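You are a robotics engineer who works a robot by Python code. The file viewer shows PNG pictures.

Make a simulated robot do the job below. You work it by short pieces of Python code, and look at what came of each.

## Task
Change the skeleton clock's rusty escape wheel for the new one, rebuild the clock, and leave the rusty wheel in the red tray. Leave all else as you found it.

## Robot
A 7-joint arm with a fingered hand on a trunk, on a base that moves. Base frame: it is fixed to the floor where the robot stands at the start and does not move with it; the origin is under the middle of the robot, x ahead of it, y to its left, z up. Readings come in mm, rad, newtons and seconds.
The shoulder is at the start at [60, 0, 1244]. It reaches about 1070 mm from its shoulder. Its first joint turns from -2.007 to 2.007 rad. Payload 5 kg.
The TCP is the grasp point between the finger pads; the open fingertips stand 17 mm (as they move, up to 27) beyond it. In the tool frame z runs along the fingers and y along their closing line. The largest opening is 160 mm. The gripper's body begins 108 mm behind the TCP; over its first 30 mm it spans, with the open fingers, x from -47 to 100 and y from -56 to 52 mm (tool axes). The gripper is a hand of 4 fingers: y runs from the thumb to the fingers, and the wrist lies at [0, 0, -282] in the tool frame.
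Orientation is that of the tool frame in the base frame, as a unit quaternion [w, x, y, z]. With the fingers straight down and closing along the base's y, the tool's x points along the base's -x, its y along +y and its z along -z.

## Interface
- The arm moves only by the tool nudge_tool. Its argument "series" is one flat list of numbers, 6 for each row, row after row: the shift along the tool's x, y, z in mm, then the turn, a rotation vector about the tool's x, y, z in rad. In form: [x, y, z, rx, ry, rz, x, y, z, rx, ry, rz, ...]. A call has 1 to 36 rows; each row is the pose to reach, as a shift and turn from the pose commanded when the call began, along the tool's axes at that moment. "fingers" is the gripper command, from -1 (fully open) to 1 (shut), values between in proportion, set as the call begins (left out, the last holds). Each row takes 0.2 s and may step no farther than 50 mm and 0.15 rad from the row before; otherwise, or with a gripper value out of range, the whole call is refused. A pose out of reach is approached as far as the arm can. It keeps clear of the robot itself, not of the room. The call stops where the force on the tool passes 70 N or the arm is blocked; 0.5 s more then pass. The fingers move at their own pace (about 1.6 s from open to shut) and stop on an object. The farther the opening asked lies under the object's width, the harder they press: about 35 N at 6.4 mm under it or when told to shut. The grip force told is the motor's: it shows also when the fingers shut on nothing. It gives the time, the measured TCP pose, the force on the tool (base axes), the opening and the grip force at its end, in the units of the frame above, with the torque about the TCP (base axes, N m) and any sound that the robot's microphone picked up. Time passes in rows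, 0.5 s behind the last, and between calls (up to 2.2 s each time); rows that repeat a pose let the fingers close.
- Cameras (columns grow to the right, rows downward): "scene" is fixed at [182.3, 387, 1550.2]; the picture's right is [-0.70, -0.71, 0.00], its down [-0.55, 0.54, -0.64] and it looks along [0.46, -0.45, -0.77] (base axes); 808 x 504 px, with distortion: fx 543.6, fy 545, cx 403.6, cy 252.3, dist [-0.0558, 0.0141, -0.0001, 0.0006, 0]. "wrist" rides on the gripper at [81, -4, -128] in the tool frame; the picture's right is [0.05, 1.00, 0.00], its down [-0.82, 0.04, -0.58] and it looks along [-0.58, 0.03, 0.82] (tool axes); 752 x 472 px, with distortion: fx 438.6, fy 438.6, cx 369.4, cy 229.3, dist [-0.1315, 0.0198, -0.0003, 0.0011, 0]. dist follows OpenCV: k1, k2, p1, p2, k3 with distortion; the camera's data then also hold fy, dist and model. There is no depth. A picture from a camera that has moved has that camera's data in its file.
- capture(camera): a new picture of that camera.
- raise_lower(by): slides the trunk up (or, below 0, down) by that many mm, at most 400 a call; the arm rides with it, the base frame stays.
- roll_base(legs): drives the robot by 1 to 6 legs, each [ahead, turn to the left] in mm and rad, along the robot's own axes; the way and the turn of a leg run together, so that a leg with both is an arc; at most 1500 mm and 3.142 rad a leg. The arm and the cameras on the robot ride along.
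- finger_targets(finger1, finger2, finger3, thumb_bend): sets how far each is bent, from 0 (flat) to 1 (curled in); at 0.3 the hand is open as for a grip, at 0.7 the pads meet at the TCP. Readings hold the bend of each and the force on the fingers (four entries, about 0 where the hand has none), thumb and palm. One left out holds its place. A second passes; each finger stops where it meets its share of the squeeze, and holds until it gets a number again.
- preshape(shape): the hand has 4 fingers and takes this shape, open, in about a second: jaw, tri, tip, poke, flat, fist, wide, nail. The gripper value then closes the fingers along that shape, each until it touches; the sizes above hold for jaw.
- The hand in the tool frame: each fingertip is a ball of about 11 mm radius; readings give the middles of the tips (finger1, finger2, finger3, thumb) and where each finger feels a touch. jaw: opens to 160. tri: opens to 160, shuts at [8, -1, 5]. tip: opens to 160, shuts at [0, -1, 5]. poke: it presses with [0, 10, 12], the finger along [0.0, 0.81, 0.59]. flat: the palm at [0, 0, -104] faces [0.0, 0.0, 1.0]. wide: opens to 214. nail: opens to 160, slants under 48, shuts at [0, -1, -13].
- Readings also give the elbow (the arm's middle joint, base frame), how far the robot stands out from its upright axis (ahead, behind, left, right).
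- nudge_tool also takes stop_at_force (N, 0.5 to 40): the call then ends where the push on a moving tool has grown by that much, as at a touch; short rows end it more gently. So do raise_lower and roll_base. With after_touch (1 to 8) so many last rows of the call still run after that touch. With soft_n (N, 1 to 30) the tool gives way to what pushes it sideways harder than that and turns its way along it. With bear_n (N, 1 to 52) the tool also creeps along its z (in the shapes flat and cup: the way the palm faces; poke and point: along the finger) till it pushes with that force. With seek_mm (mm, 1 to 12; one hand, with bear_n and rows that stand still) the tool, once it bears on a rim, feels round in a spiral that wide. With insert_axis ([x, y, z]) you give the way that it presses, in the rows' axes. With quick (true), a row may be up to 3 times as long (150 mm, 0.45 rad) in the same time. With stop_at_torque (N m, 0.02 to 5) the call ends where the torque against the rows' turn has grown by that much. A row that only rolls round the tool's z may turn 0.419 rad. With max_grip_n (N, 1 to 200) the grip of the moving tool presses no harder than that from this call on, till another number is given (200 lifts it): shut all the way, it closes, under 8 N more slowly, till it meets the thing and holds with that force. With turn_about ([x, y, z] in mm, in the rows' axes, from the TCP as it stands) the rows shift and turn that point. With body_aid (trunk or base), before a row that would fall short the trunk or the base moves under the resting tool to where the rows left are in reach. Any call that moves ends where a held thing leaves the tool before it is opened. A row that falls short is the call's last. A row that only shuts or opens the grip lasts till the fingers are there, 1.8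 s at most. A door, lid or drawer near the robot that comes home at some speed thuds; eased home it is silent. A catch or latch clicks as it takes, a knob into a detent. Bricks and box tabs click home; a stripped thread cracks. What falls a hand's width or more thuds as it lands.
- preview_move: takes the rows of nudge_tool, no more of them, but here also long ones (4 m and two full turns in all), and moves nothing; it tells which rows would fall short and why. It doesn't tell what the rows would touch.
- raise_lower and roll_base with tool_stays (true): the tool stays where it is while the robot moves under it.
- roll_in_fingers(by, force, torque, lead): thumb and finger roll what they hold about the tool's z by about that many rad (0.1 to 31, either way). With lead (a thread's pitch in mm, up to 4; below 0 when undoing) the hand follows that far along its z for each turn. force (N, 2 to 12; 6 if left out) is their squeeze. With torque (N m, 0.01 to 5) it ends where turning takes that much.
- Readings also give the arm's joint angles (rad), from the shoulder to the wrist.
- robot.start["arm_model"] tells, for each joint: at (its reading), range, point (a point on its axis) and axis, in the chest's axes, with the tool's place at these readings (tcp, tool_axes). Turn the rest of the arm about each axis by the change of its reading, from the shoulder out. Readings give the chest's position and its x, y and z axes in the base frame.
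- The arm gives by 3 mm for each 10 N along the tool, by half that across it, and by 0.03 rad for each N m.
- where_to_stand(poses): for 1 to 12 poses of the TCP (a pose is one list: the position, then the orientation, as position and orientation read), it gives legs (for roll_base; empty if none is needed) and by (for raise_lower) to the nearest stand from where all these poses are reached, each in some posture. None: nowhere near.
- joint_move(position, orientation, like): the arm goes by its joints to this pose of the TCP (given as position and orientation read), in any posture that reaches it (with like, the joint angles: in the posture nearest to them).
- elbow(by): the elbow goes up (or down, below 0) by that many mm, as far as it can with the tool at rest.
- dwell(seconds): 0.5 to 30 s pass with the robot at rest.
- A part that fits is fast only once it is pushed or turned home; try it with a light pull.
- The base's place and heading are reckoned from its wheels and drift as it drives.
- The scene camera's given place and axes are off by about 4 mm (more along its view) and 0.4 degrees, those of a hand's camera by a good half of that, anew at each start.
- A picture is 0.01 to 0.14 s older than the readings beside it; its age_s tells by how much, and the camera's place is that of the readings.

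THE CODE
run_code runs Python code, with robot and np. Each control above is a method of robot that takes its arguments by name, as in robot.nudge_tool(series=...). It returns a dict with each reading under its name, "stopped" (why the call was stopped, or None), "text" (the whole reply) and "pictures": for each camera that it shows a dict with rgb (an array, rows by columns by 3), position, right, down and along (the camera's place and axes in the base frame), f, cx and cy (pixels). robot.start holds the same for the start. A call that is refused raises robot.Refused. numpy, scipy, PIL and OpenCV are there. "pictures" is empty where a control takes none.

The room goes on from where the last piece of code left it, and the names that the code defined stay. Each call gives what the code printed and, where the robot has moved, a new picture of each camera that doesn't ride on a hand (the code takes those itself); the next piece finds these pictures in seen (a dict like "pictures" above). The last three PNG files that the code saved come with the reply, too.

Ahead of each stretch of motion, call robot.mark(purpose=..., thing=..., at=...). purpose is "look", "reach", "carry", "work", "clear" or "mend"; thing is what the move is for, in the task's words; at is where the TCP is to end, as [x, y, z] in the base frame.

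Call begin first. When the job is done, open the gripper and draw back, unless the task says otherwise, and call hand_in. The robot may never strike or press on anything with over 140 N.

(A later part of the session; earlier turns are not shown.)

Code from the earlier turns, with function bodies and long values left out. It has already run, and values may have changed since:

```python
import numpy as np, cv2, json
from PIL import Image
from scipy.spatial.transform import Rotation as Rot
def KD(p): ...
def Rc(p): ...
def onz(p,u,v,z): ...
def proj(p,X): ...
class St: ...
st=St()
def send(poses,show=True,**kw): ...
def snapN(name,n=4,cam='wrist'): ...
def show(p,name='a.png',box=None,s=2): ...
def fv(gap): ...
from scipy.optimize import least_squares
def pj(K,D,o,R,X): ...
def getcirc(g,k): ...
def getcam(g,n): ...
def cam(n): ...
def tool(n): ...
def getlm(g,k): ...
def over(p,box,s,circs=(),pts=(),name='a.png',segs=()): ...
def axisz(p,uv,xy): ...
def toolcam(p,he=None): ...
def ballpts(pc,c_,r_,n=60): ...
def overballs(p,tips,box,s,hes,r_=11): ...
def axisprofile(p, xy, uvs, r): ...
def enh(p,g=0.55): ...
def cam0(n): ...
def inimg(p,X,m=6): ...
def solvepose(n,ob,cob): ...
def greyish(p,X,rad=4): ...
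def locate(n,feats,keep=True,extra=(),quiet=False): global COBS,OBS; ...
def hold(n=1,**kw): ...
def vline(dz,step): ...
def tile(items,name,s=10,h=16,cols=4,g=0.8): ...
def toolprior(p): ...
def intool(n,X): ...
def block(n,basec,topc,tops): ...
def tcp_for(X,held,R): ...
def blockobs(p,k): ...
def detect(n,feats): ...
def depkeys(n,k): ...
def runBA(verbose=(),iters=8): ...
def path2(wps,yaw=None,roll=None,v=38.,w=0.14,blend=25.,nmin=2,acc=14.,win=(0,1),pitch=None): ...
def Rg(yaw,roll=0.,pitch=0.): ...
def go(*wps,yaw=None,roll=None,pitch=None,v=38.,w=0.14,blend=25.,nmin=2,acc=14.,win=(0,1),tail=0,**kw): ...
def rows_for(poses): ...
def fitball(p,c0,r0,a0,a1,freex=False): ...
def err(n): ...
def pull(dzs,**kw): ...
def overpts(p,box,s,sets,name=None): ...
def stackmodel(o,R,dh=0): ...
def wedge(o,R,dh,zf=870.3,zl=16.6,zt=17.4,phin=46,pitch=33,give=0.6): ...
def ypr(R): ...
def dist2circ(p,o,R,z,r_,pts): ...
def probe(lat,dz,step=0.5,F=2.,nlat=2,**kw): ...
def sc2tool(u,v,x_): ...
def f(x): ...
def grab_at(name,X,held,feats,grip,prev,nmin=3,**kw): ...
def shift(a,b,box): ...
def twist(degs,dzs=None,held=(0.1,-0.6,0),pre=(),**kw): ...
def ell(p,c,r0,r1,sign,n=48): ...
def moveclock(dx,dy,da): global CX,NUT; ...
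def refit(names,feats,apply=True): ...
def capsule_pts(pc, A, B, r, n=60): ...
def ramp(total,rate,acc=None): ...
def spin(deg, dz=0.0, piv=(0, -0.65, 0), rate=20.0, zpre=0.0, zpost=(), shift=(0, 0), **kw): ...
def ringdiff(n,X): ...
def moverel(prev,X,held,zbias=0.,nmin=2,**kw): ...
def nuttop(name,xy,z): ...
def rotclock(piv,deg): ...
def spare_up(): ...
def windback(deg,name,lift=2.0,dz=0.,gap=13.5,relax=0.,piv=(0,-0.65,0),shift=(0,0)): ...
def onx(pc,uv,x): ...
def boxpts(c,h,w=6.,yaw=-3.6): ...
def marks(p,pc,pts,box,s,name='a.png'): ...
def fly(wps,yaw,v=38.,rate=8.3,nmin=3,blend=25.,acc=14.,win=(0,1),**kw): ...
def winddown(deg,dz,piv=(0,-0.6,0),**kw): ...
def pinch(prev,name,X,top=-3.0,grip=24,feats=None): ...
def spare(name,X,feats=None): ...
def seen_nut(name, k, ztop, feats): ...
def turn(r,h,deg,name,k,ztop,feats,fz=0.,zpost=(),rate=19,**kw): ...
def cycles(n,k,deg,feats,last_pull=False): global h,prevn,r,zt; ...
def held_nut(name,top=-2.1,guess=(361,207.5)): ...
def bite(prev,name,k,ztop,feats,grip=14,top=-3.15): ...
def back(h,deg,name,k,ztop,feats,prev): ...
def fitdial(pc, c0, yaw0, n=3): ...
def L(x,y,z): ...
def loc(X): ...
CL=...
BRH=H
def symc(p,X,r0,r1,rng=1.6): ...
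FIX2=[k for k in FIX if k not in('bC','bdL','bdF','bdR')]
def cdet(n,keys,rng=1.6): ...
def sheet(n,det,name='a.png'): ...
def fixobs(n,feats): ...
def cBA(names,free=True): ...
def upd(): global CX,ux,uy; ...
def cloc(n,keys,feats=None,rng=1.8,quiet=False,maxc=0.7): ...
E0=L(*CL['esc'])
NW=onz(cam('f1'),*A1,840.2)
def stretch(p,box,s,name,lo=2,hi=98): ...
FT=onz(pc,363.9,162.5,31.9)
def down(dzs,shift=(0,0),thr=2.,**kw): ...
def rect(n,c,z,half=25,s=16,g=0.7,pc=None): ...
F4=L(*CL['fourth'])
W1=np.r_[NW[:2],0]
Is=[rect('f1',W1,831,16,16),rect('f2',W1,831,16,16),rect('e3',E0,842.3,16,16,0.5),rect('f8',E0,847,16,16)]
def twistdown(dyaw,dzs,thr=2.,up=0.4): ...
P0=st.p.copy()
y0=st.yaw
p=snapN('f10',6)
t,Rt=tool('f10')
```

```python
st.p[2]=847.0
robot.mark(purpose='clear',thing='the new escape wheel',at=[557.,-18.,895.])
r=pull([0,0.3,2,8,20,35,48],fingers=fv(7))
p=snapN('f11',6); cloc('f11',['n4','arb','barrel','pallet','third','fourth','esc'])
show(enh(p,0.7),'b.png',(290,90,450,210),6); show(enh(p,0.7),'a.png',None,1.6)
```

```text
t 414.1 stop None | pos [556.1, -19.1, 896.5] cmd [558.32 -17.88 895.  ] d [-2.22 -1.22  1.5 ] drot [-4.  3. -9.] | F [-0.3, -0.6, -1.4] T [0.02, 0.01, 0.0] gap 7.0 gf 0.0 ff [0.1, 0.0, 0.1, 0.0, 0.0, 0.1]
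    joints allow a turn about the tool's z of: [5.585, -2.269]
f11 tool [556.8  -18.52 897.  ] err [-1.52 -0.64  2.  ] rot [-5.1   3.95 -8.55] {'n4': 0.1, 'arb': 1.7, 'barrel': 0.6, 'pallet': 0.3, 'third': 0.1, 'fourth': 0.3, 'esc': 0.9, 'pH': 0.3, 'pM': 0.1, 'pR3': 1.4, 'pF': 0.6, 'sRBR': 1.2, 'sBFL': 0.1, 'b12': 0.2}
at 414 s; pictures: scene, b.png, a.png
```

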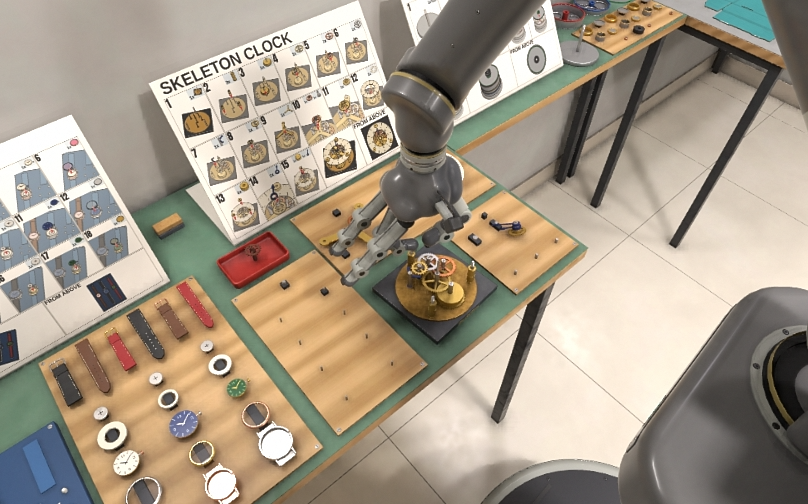

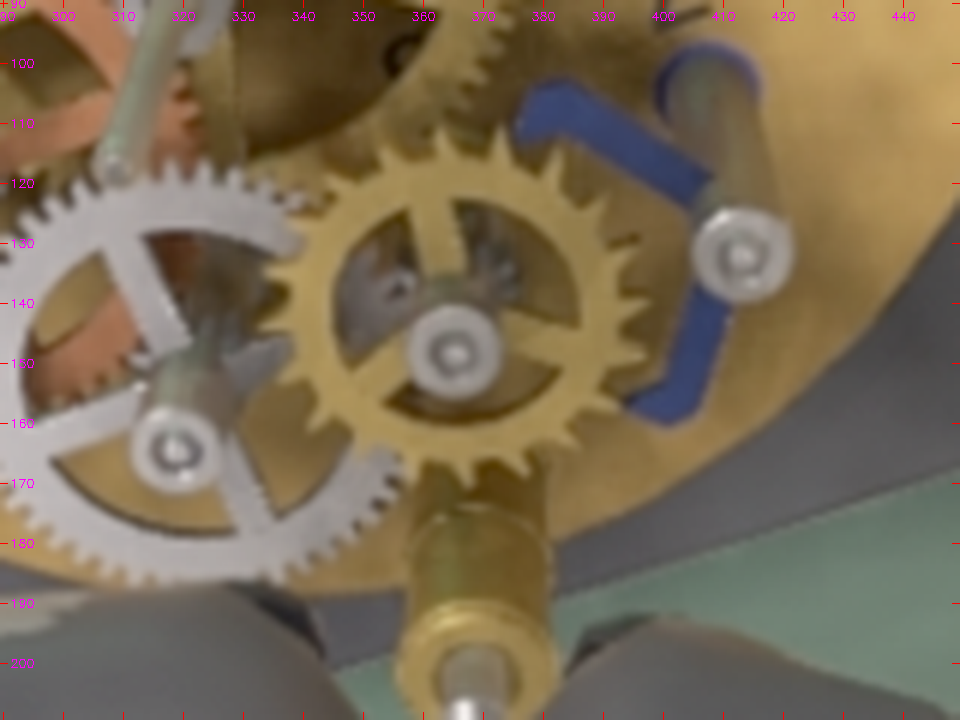

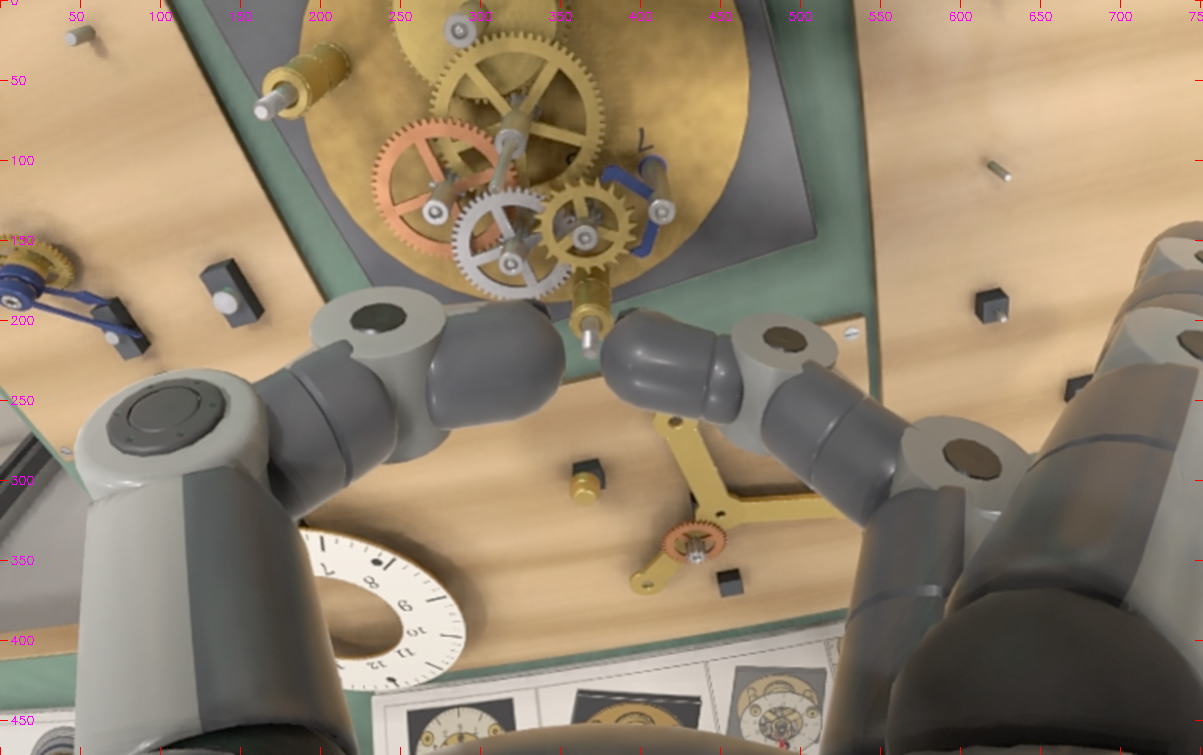

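```python
ims=[cv2.resize(enh(st.pics[n],0.7)['rgb'],None,fx=1.0,fy=1.0) for n in ('g3','g4','g5','g6','g7','g8')]
Image.fromarray(np.vstack([np.hstack(ims[0:2]),np.hstack(ims[2:4]),np.hstack(ims[4:6])])).save('a.png')
for n in ('g1','g2','g3','g4','g5','g6','g7','g8'):
    rd=st.pics[n]['read']; print(n,rd['t'],st.pics[n]['cmd'][0],rd.get('finger_gap'),rd.get('bend'),rd.get('fingertips'),rd.get('touch'),rd.get('finger forces'))
```

```text
g1 356.7 [543.16 -27.32 905.  ] 133.7 [0.36, 0.36, 0.36, 0.37] [[29.5, 78.3, 5.5], [0.5, 78.4, 6.9], [-30.1, 78.2, 6.5], [-0.4, -80.6, 3.9]] None [0.0, 0.1, 0.0, 0.1, 0.1, 0.0]
g2 359.4 [543.56 -26.47 862.76] 146.5 [0.36, 0.19, 0.36, 0.35] [[29.5, 78.3, 5.5], [-0.2, 105.4, -2.1], [-30.1, 78.2, 6.5], [-0.4, -80.6, 3.9]] None [0.1, 0.0, 0.1, 0.0, 0.0, 0.1]
g3 360.7 [543.56 -26.47 862.76] 104.2 [0.46, 0.14, 0.46, 0.4] [[30.1, 58.1, 9.4], [-0.3, 111.0, -5.2], [-29.6, 57.7, 8.4], [-0.6, -57.5, 8.6]] [[35.4, 51.2, 8.7], None, [-35.5, 50.6, 8.7], [0.3, -48.1, 9.0]] [6.4, 0.0, 6.4, 0.0, 12.1, 0.0]
g4 362.5 [543.56 -26.47 878.76] 104.2 [0.46, 0.12, 0.46, 0.39] [[30.1, 58.1, 9.4], [0.4, 113.2, -6.7], [-29.6, 57.9, 7.6], [-0.6, -57.5, 8.6]] [[35.2, 52.3, 9.5], None, [-35.4, 52.3, 8.3], [-0.1, -47.9, 9.2]] [5.6, 0.1, 6.4, 0.0, 13.3, 0.1]
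g5 364.3 [544.06 -26.77 900.76] 104.3 [0.46, 0.12, 0.46, 0.39] [[30.1, 59.0, 9.2], [0.4, 113.2, -6.7], [-29.6, 57.9, 7.6], [-0.3, -56.5, 8.6]] [[35.0, 52.2, 9.1], None, [-34.9, 52.8, 8.5], [0.5, -45.9, 9.2]] [7.1, 0.0, 7.1, 0.1, 12.3, 0.0]
g6 367.0 [731.27 -30.94 841.  ] 104.3 [0.46, 0.12, 0.45, 0.39] [[30.1, 59.0, 9.2], [0.4, 113.2, -6.7], [-29.6, 57.9, 7.6], [-0.3, -56.5, 8.6]] [[34.9, 52.1, 8.6], None, [-34.9, 53.4, 8.9], [-0.2, -45.9, 9.3]] [7.1, 0.0, 7.0, 0.0, 12.2, 0.0]
g7 368.3 [730.88 -29.7  827.  ] 104.3 [0.46, 0.12, 0.45, 0.39] [[30.1, 59.0, 9.2], [0.4, 113.2, -6.7], [-29.6, 57.9, 7.6], [-0.3, -56.5, 8.6]] [[35.7, 51.8, 9.1], None, [-35.3, 53.2, 8.9], [-0.5, -48.6, 11.1]] [7.0, 0.1, 7.2, 0.0, 15.1, 0.1]
g8 369.6 [730.88 -29.7  827.  ] 122.9 [0.41, 0.12, 0.41, 0.36] [[30.9, 68.7, 8.2], [0.4, 113.2, -6.7], [-30.3, 67.9, 7.9], [-0.9, -67.6, 9.5]] [None, None, None, [-7.7, -75.1, 22.2]] [0.1, 0.0, 0.0, 0.0, 0.6, 0.1]
at 414 s; pictures: a.png
```

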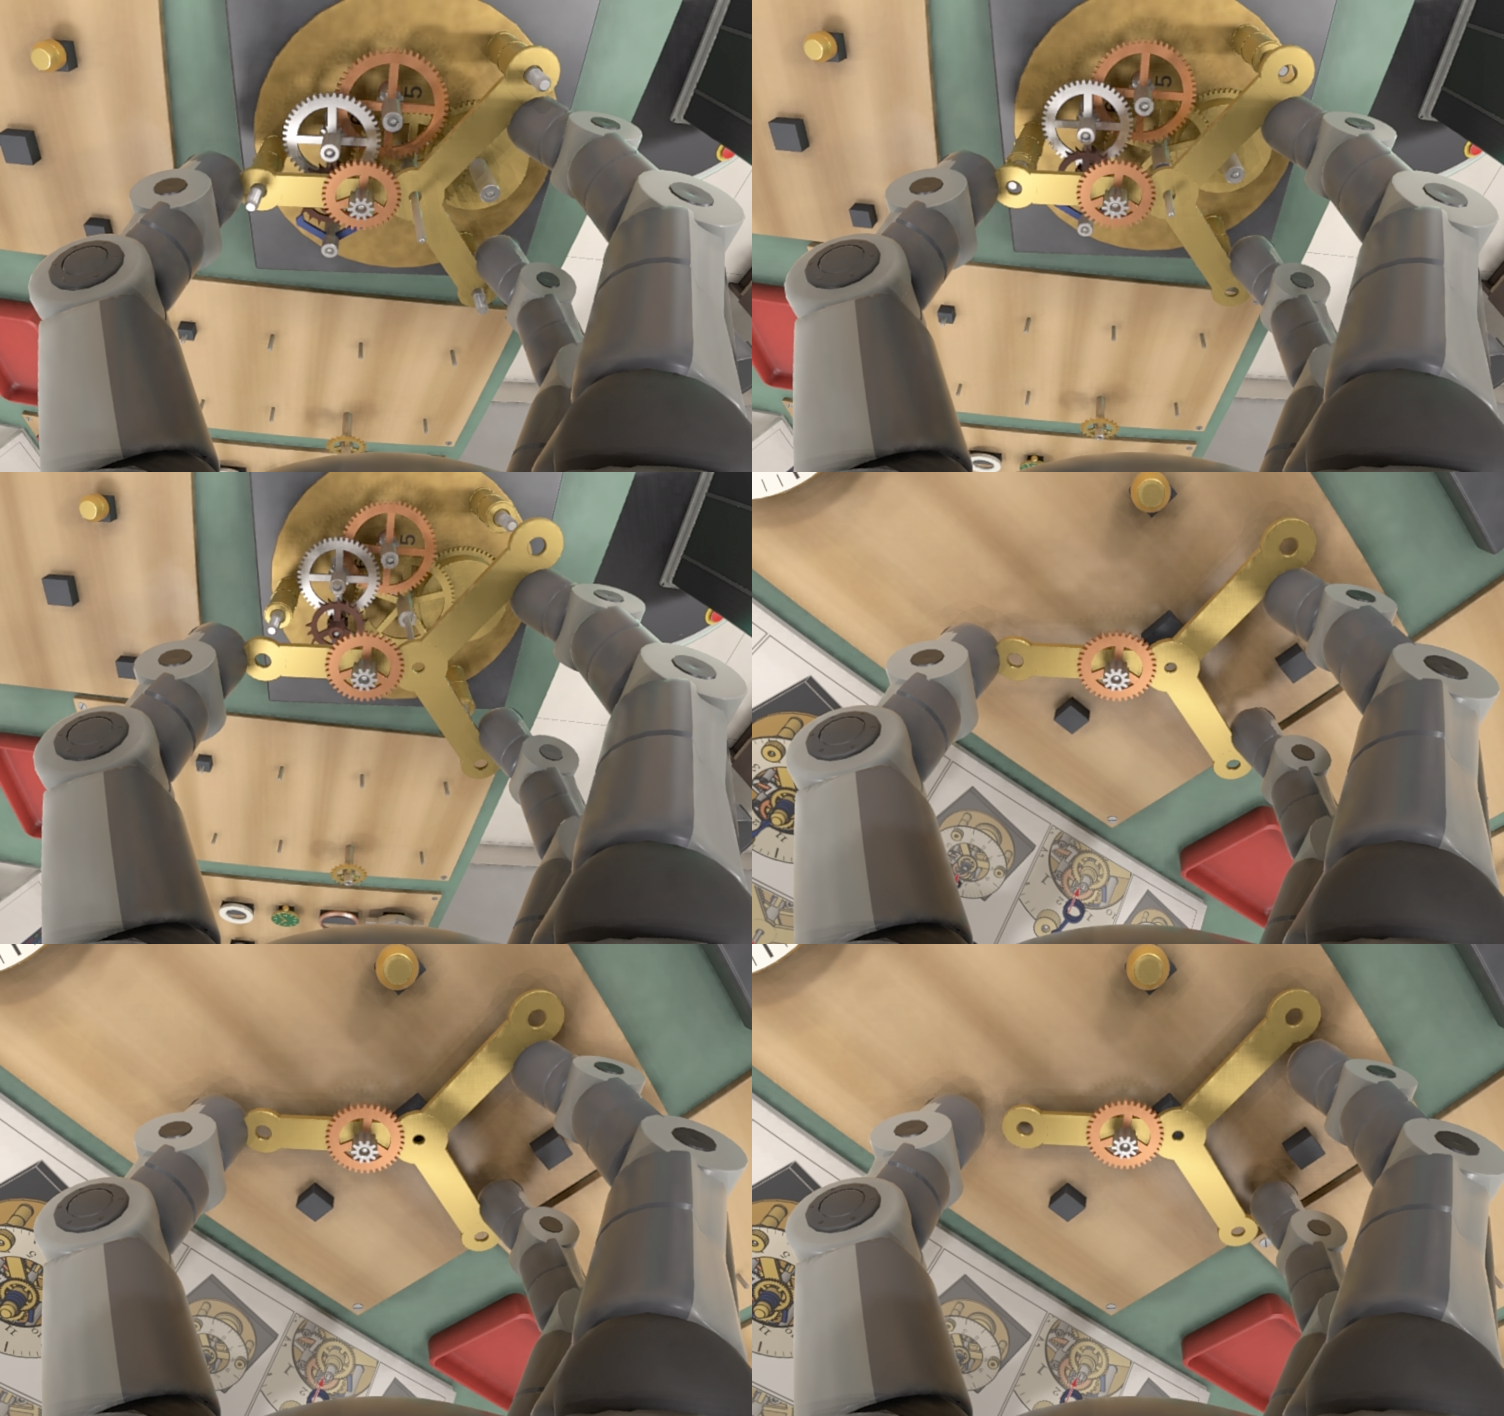

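```python
robot.mark(purpose='reach',thing='the bridge',at=[729.6,-27.4,827.3])
r=go(np.array([620,-22,915.]),np.array([715,-27,900.]),np.array([730.0,-27.6,862.]),yaw=39.6,fingers=fv(125),win=(0,0.9))
r=robot.finger_targets(finger1=0.41,finger2=0.12,finger3=0.41,thumb_bend=0.36); st.last=r; print(r['text'])
p=snapN('h1'); locate('h1',FIX2,keep=False); show(enh(p,0.7),'a.png',None,1.6)
```

```text
t 416.6 stop None | pos [728.4, -29.1, 861.6] cmd [730.  -27.6 862. ] d [-1.6 -1.5 -0.4] drot [-6.  4. -8.] | F [0.6, -0.4, 0.0] T [0.0, 0.04, -0.01] gap 122.5 gf 0.2 ff [0.0, 0.0, 0.1, 0.0, 0.0, 0.0]
    joints allow a turn about the tool's z of: [6.283, -0.873]
t: 417.8
position: [728.3, -29.2, 861.7]
orientation: [-0.002, -0.335, 0.942, -0.002]
force: [0.3, -0.7, 0.2]
mean force: [-0.1, 0.07, -0.05]
wrist_torque: [0.0, 0.02, 0.01]
finger_gap: 176.4
grasp_force: 0.2
shape: fingers
bend: [0.16, 0.31, 0.18, 0.35]
finger forces: [0.1, 0.0, 0.0, 0.0, 0.1, 0.0]
fingertips: [[29.7, 108.3, -1.6], [0.3, 88.8, 3.1], [-30.1, 106.7, -2.1], [0.1, -80.4, 4.1]]
joint angles: [0.321, 1.145, 0.476, 1.26, -0.855, 1.023, -2.239]
elbow: [413.1, -96.5, 1371.0]
trunk travel left (down, up): [-852.0, 138.0]
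robot x, y, heading: [-3.9, -0.0, -0.003]
stands out: [802.0, 302.0, 345.0, 345.0]
chest position: [0.4, 0.2, 1242.0]
chest axes: [[1.0, 0.0, -0.0001], [0.0, 1.0, 0.0], [0.0001, 0.0, 1.0]]
h1 tool [728.52 -29.56 861.95] -cmd [-1.48 -1.96 -0.05] rot [-5.43  2.02 -6.56] sd [0.17 0.18 0.26] | used {'sBBL': 0.9, 'sBFL': 0.5, 'sLBR': 0.0, 'b8': 0.3, 'b12': 0.2} bad []
at 418 s; pictures: scene, a.png
```

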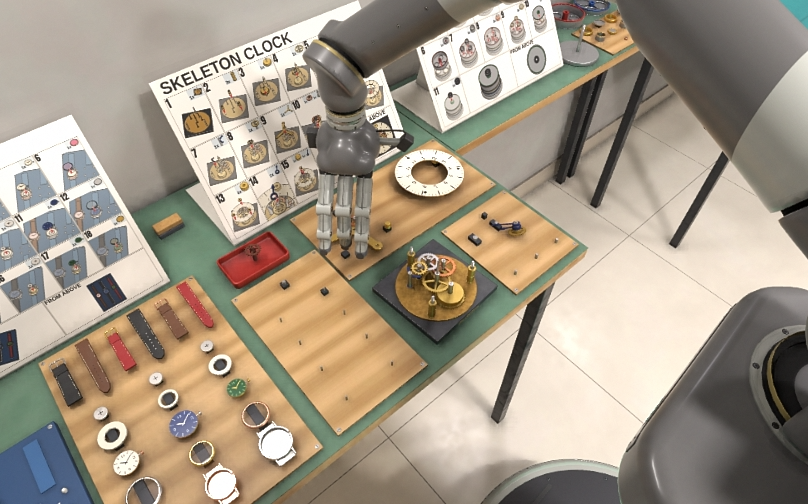

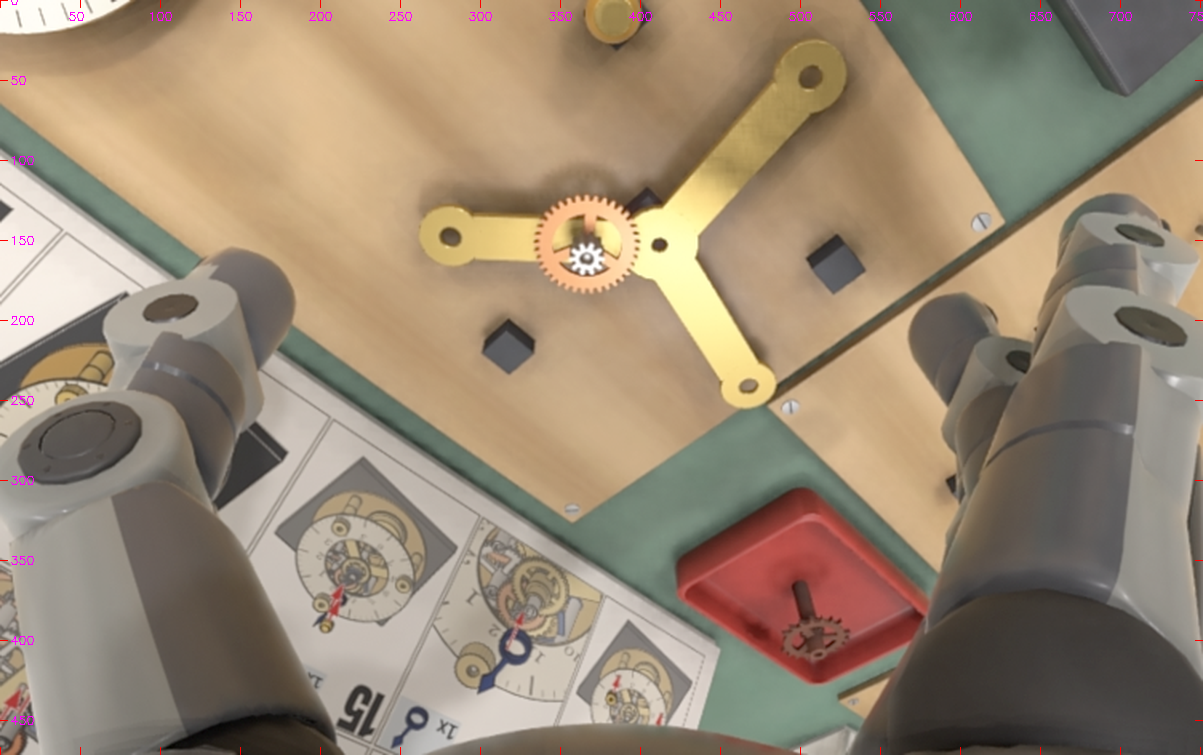

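```python
print(BRH)
def holes(n,guess,rads,sign=1):
    out=[]
    for X,rr in zip(guess,rads):
        pc=cam(n); uv=proj(pc,X); k=np.linalg.norm(proj(pc,np.array(X)+Rc(pc)[:,0]*rr)-uv)
        a=ell(st.pics[n],uv,0.55*k,1.45*k,sign); a=ell(st.pics[n],a[0],0.6*k,1.4*k,sign); out.append((a[0],a[1],k))
    return out
hs=holes('h1',BRH,[2.1,3,3,3]); 
for h_,X in zip(hs,BRH): print(h_,onz(cam('h1'),*h_[0],815.2),X)
marks(enh(st.pics['h1'],0.9),cam('h1'),np.array(BRH),(250,15,550,265),4,'a.png')
```

```text
[array([716.55, -12.74, 815.2 ]), array([753.71, -57.6 , 815.2 ]), array([658.78, -17.31, 815.2 ]), array([731.88,  43.19, 815.2 ])]
(array([411.81, 152.79]), array([ 9.58, 10.97]), np.float64(4.682532390452656)) [716.32 -12.84 815.2 ] [716.55 -12.74 815.2 ]
(array([281.14, 147.68]), array([12.45, 15.04]), np.float64(6.651078960108694)) [753.55 -57.84 815.2 ] [753.71 -57.6  815.2 ]
(array([506.2 ,  47.98]), array([14.43, 16.38]), np.float64(7.329067752560695)) [658.14 -17.78 815.2 ] [658.78 -17.31 815.2 ]
(array([467.48, 241.04]), array([ 9.82, 13.05]), np.float64(5.775134474295903)) [731.73  43.41 815.2 ] [731.88  43.19 815.2 ]
at 418 s; pictures: a.png
```

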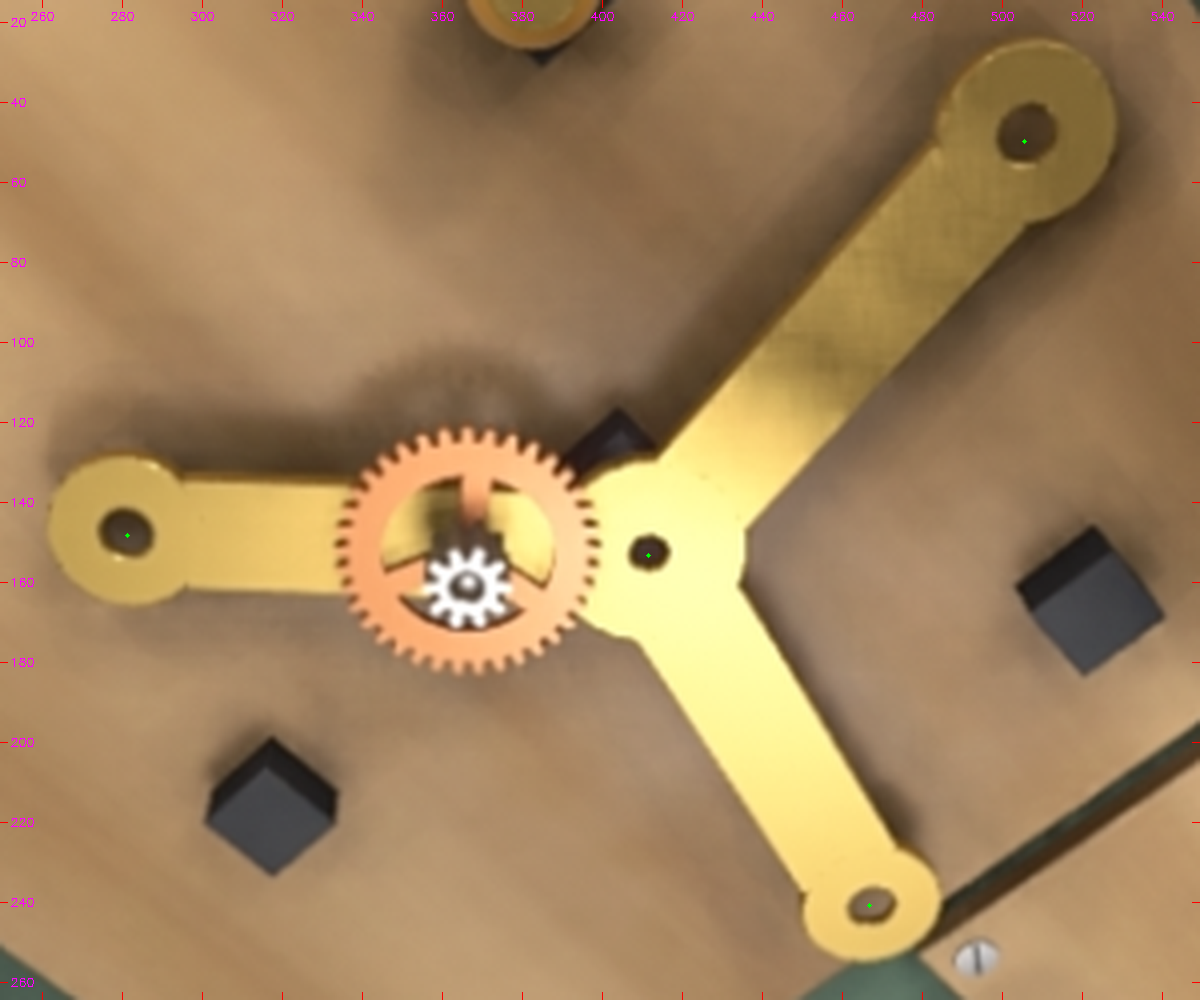

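```python
HUB=np.array([716.4,-12.8,815.2])
r=moverel('h1',HUB,[0.3,19.6,22],nmin=6,acc=6.)
print(r['bend'],r['fingertips'])
```

```text
t 419.5 stop None | pos [729.3, -27.5, 837.7] cmd [730.55 -25.71 837.31] d [-1.25 -1.79  0.39] drot [-6.  4. -8.] | F [0.2, 0.4, -1.2] T [0.01, 0.02, 0.01] gap 163.3 gf 0.0 ff [0.1, 0.0, 0.0, 0.0, 0.1, 0.0]
    joints allow a turn about the tool's z of: [6.283, -0.873]
[0.25, 0.22, 0.32, 0.35] [[30.0, 97.2, 3.5], [-0.1, 101.4, 0.3], [-30.2, 86.5, 6.0], [0.2, -78.9, 4.2]]
at 419 s; pictures: scene
```

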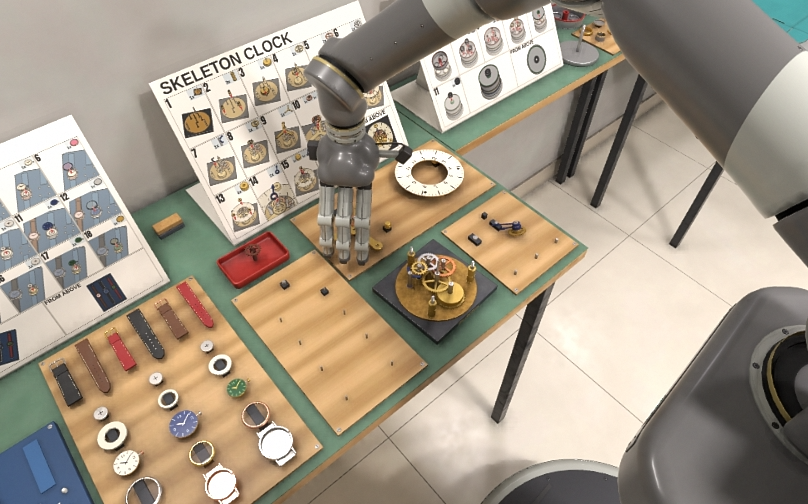

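```python
r=robot.finger_targets(finger1=0.43,finger2=0.12,finger3=0.43,thumb_bend=0.43); st.last=r; print(r['bend'],r['fingertips'])
p=snapN('h2'); locate('h2',['sBBL','sBFL','sLBR','b8','b12'],keep=False); print(intool('h2',HUB))
r=moverel('h2',HUB,[0.3,19.6,13.6],nmin=5,acc=3.)
print(r['bend'],r['fingertips'],r.get('touch'))
p=snapN('h3'); locate('h3',['sBBL','sBFL','sLBR','b8','b12'],keep=False); print([intool('h3',X) for X in BRH]); show(enh(p,0.7),'a.png',None,1.6)
```

```text
[0.28, 0.12, 0.37, 0.36] [[30.0, 93.7, 4.8], [-0.2, 112.0, -5.7], [-30.7, 77.0, 6.7], [0.1, -76.1, 4.2]]
h2 tool [729.16 -27.88 837.72] -cmd [-1.39 -2.17  0.41] rot [-5.04  2.07 -6.83] sd [0.16 0.18 0.26] | used {'sBBL': 0.7, 'sLBR': 0.1, 'b8': 0.6, 'b12': 0.1} bad []
[ 0.25 19.81 22.48]
t 422.3 stop None | pos [727.7, -28.0, 828.4] cmd [730.44 -25.56 828.43] d [-2.74 -2.44 -0.03] drot [-6.  4. -8.] | F [0.3, 1.2, 0.5] T [0.01, 0.0, -0.01] gap 153.8 gf 0.1 ff [0.0, 0.0, 0.0, 0.0, 0.0, 0.0]
    joints allow a turn about the tool's z of: [6.283, -0.873]
[0.28, 0.12, 0.41, 0.36] [[30.0, 93.7, 4.8], [-0.2, 112.0, -5.7], [-29.8, 69.4, 7.4], [0.2, -73.3, 4.3]] None
h3 tool [728.17 -27.66 828.76] -cmd [-2.27 -2.1   0.33] rot [-5.28  2.75 -6.88] sd [0.17 0.18 0.25] | used {'sBBL': 1.1, 'sLBR': 0.1, 'b8': 0.8, 'b12': 0.0} bad []
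[array([-0.5 , 18.93, 13.52]), array([ -0.94, -39.31,  13.65]), array([47.15, 51.91, 13.7 ]), array([-47.73,  52.59,  13.18])]
at 422 s; pictures: scene, a.png
```

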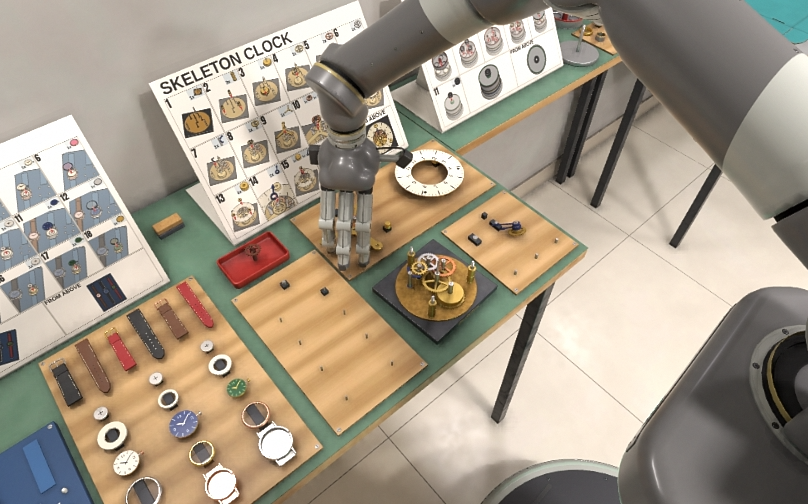

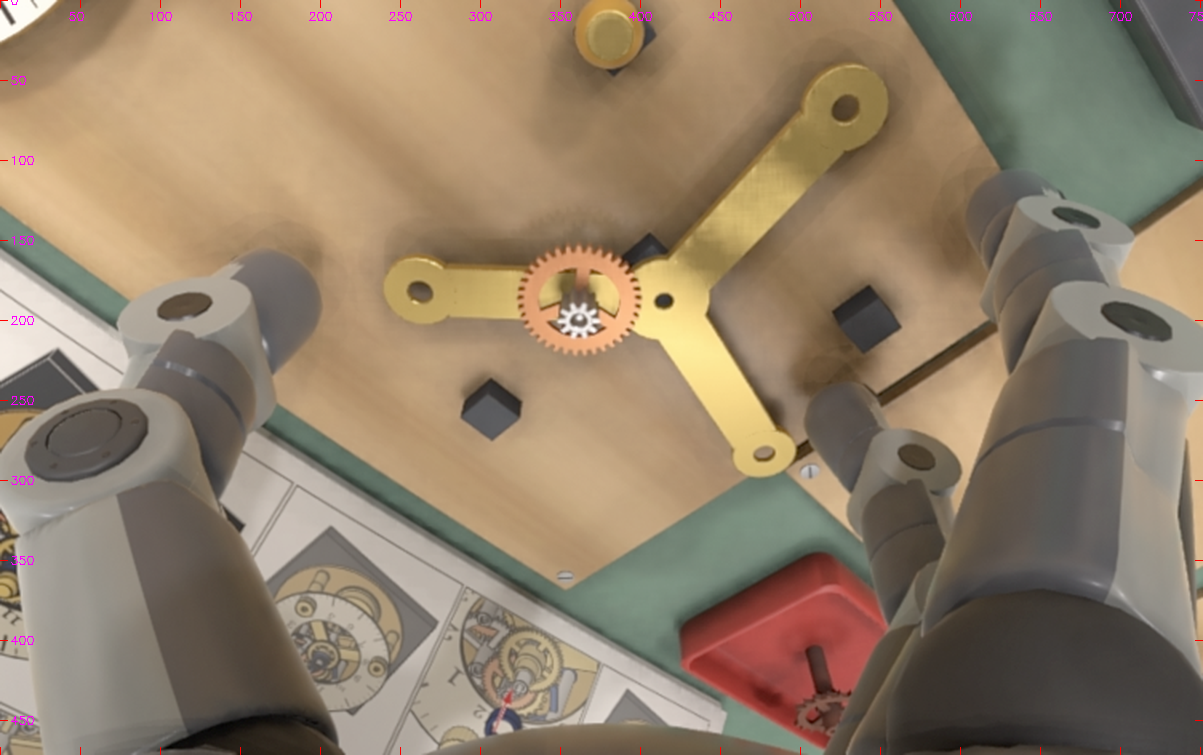

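```python
t,Rt=tool('h3'); d=Rt@np.array([-0.5,-0.6,0]); d[2]=0
r=send([(st.p+d,st.R)],max_grip_n=18)
r=robot.finger_targets(finger1=0.43,finger2=0.12,finger3=0.43,thumb_bend=0.43); st.last=r; print(r['text'])
```

```text
t 423.0 stop None | pos [728.5, -29.1, 827.8] cmd [731.21 -25.71 828.43] d [-2.71 -3.39 -0.63] drot [-5.  2. -8.] | F [-0.2, -0.2, -0.2] T [-0.04, 0.01, 0.01] gap 144.8 gf 0.1 ff [0.0, 0.0, 0.0, 0.0, 0.0, 0.1]
    joints allow a turn about the tool's z of: [6.283, -0.873]
t: 424.3
position: [728.4, -29.1, 827.8]
orientation: [-0.002, -0.335, 0.942, -0.002]
force: [0.2, 0.2, -0.3]
mean force: [-0.06, 0.03, 0.08]
wrist_torque: [0.0, 0.0, 0.03]
finger_gap: 123.3
grasp_force: 0.1
shape: fingers
bend: [0.38, 0.12, 0.43, 0.41]
finger forces: [0.0, 0.0, 0.1, 0.1, 0.1, 0.0]
fingertips: [[29.9, 73.1, 6.5], [-0.2, 112.0, -5.7], [-30.3, 64.5, 5.9], [0.5, -62.3, 3.3]]
joint angles: [0.307, 1.204, 0.461, 1.229, -0.859, 0.984, -2.222]
elbow: [420.2, -95.4, 1348.2]
trunk travel left (down, up): [-852.0, 138.0]
robot x, y, heading: [-3.9, -0.0, -0.003]
stands out: [802.0, 302.0, 345.0, 345.0]
chest position: [0.4, 0.2, 1242.0]
chest axes: [[1.0, 0.0, -0.0001], [0.0, 1.0, 0.0], [0.0001, 0.0, 1.0]]
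at 424 s; pictures: scene
```

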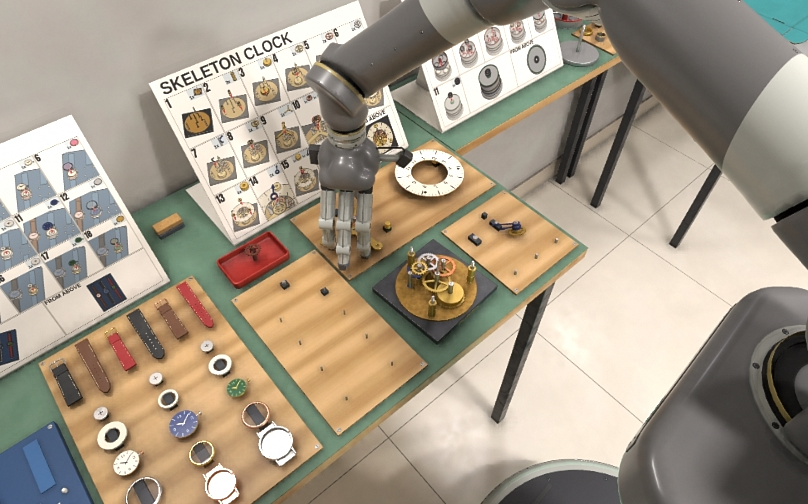

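```python
r=go(st.p+[0,0,-4.2],roll=1.2,nmin=4,acc=2.)
print(r['bend'],r['fingertips'],r.get('touch'))
p=snapN('h4'); locate('h4',['sBBL','sBFL','sLBR','b8','b12'],keep=False); print([intool('h4',X) for X in BRH]); show(enh(p,0.7),'a.png',None,1.6)
t,Rt=tool('h4'); print([t+Rt@np.array(f) for f in r['fingertips']])
```

```text
t 425.5 stop None | pos [729.8, -27.4, 824.1] cmd [731.21 -25.71 824.23] d [-1.41 -1.69 -0.13] drot [-4.  6. -6.] | F [0.8, -0.5, 1.2] T [-0.01, 0.01, 0.02] gap 115.8 gf 0.3 ff [0.1, 0.0, 0.1, 0.1, 0.6, 0.0]
    touch: [-, -, -, [-8.5, -68.7, 18.1]] / joints allow a turn about the tool's z of: [6.283, -0.873]
[0.43, 0.12, 0.43, 0.42] [[29.9, 63.9, 6.4], [-0.2, 112.0, -5.7], [-30.3, 64.5, 5.9], [0.3, -63.3, 3.0]] [None, None, None, [-8.5, -68.7, 18.1]]
h4 tool [730.35 -27.33 824.1 ] -cmd [-0.86 -1.62 -0.14] rot [-2.73  6.19 -7.08] sd [0.32 0.24 0.4 ] | used {'sBBL': 0.6, 'b12': 0.2} bad ['sLBR', 'b8']
[array([ 1.41, 19.81,  9.36]), array([  0.96, -38.41,   8.03]), array([49.07, 52.76, 10.42]), array([-45.81,  53.48,   9.82])]
[array([666.69,   3.38, 819.35]), array([659.86,  59.51, 832.34]), array([712.97,  41.88, 819.47]), array([770.04, -76.53, 819.66])]
at 425 s; pictures: scene, a.png
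```

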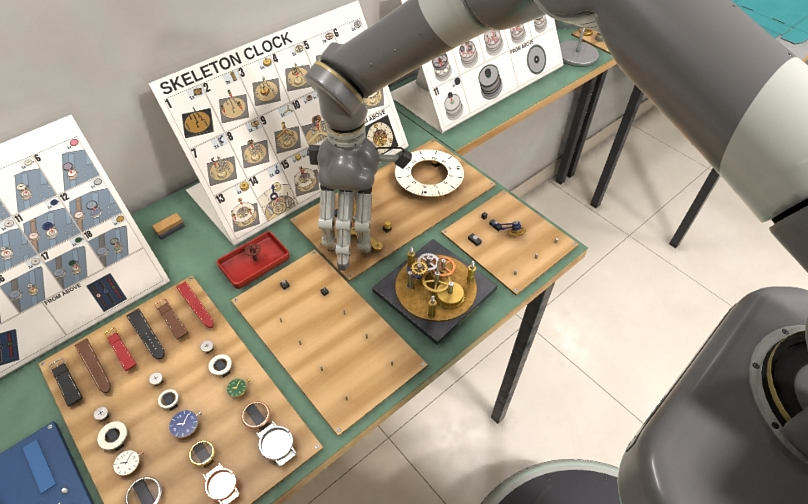

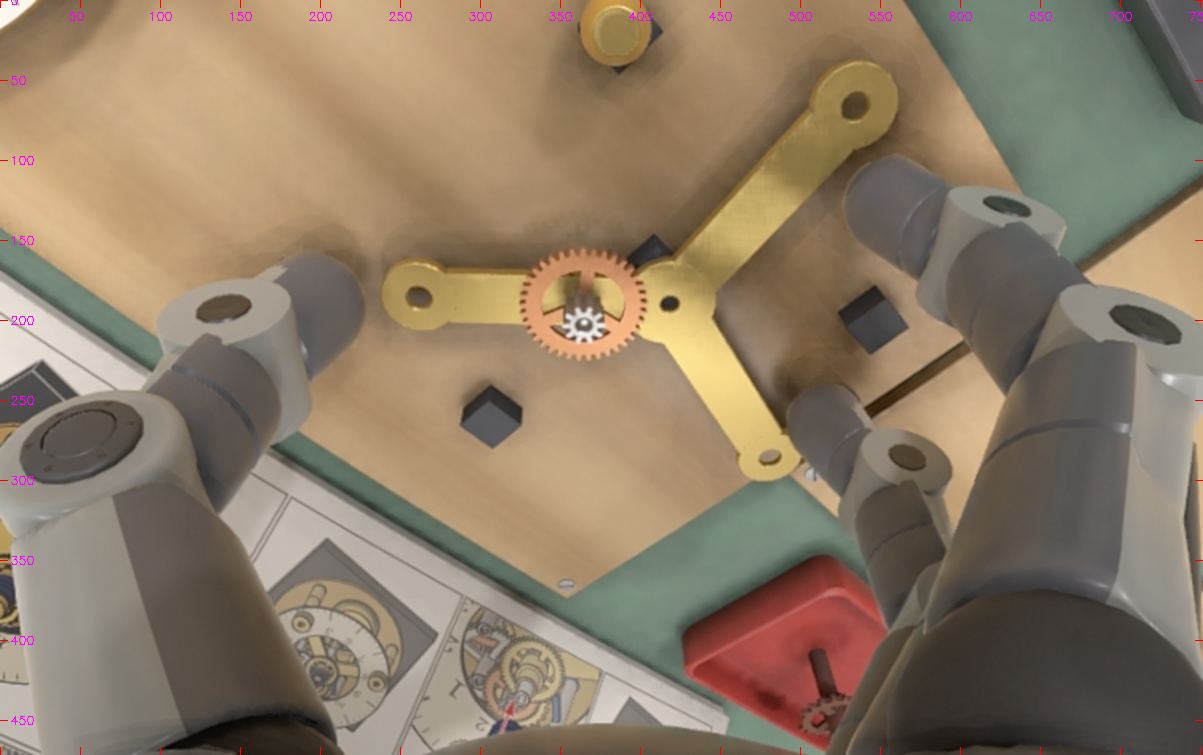

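```python
r=robot.finger_targets(finger1=0.58,finger3=0.58,thumb_bend=0.58); st.last=r; print(r['text'])
p=snapN('h5'); show(enh(p,0.7),'a.png',None,1.6)
```

```text
t: 426.6
position: [731.9, -27.9, 825.8]
orientation: [-0.005, -0.336, 0.942, 0.006]
force: [0.6, -1.8, 4.4]
mean force: [-0.06, -0.35, 2.45]
wrist_torque: [-0.12, -0.11, 0.0]
finger_gap: 89.9
grasp_force: 12.8
shape: fingers
bend: [0.49, 0.12, 0.49, 0.46]
finger forces: [4.7, 0.0, 4.8, 0.0, 16.5, 0.0]
fingertips: [[30.6, 51.4, 6.6], [-0.2, 112.0, -5.7], [-29.5, 50.9, 7.7], [-0.1, -47.6, 5.0]]
touch: [[34.4, 45.0, 4.8], -, [-35.0, 45.1, 10.7], [1.9, -51.2, 17.9]]
joint angles: [0.309, 1.225, 0.469, 1.196, -0.852, 1.012, -2.255]
elbow: [420.6, -98.5, 1340.6]
trunk travel left (down, up): [-852.0, 138.0]
robot x, y, heading: [-3.9, -0.0, -0.003]
stands out: [801.0, 302.0, 345.0, 345.0]
chest position: [0.1, 0.2, 1242.0]
chest axes: [[1.0, -0.0001, 0.0002], [0.0001, 1.0, 0.0], [-0.0002, 0.0, 1.0]]
at 427 s; pictures: scene, a.png
```

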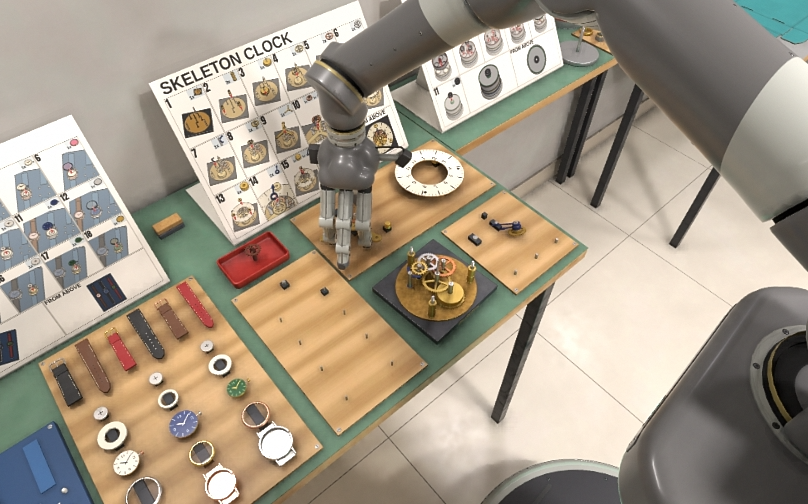

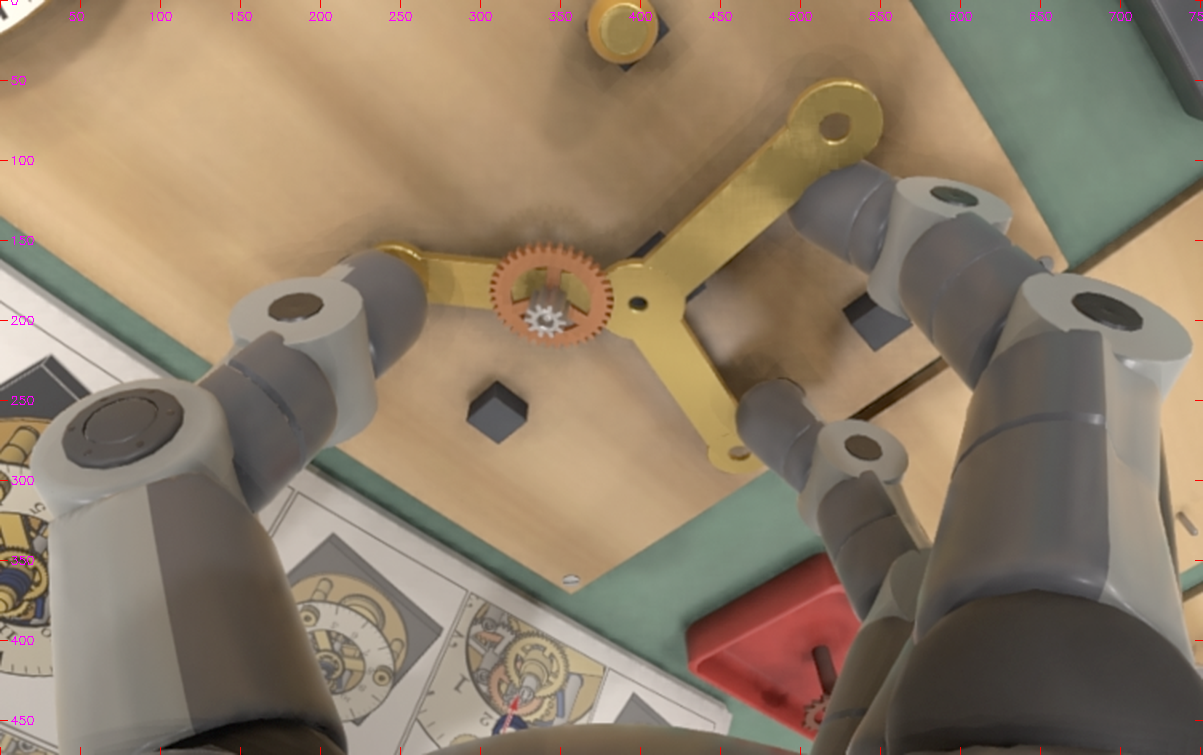

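```python
p=snapN('h5',8); locate('h5',['sBBL','b12','sLBR'],keep=False)
show(enh(p,0.8),'a.png',(190,130,430,250),5)
BM=np.array([[0,0,0],[58,0,0],[-33.27,-47.5,0],[-33.27,47.5,0.]])  # hub,12,4,8 in the bridge's frame
def fitbr(pc,obs,x0,extra=None):
    def f(x):
        R_=Rot.from_euler('zyx',x[3:],degrees=True).inv().as_matrix().T if False else Rot.from_euler('ZYX',x[3:],degrees=True).as_matrix()
        res=[proj(pc,x[:3]+R_@np.array(P,float))-np.array(uv) for P,uv in obs]
        return np.concatenate(res+[(x-x0)*1e-3]+([extra(x)] if extra else []))
    s=least_squares(f,x0); return s.x,np.round(f(s.x)[:2*len(obs)],2)
def brR(x): return Rot.from_euler('ZYX',x[3:],degrees=True).as_matrix()
def hole(p,uv,k,sign=1):
    a=ell(p,uv,0.55*k,1.45*k,sign); a=ell(p,a[0],0.6*k,1.4*k,sign); return a[0]
u0=hole(p,(398.7,189.3),5.2); u4=hole(p,(521.8,79.2),9.3); print(u0,u4)
# minute wheel stud from h4
p4=st.pics['h4']; print('stud',axisz(cam('h4'),(364.8,202.3),(HUB+19.3*np.array([0.637,-0.77,0]))[:2]))
x,res=fitbr(cam('h5'),[(BM[0],u0),(BM[2],u4),(BM[3],(461.5,282.2)),((19.3,0,9.8),(341,200))],np.array([720,-18,815.2,-50,5,0.]))
print(x,res); print([x[:3]+brR(x)@P for P in BM]); print([intool('h5',x[:3]+brR(x)@P) for P in BM])
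ps=snapN('sc_h5',4,'scene'); show(enh(ps,0.8),'c.png',(300,180,420,280),8)
```

```text
h5 tool [731.45 -28.18 825.39] -cmd [ 0.25 -2.47  1.15] rot [-7.03  0.12 -6.96] sd [0.32 0.24 0.41] | used {'sBBL': 0.6, 'b12': 0.3} bad []
[398.57 189.34] [521.57  78.87]
stud (np.float64(825.4661957177204), np.float64(0.86451701008574), np.float64(154.02867694416705))
[722.62 -19.71 816.87 -51.7    7.44  -8.43] [-1.08 -0.06  0.17  0.05  0.27  0.06  0.63 -0.06]
[array([722.62, -19.71, 816.87]), array([758.26, -64.85, 809.36]), array([665.86, -23.65, 828.08]), array([738.49,  36.01, 814.28])]
[array([ 1.45, 12.01,  8.71]), array([  2.32, -45.6 ,  15.33]), array([47.98, 45.  , -1.77]), array([-46.07,  45.12,  11.6 ])]
at 427 s; pictures: a.png, c.png
```

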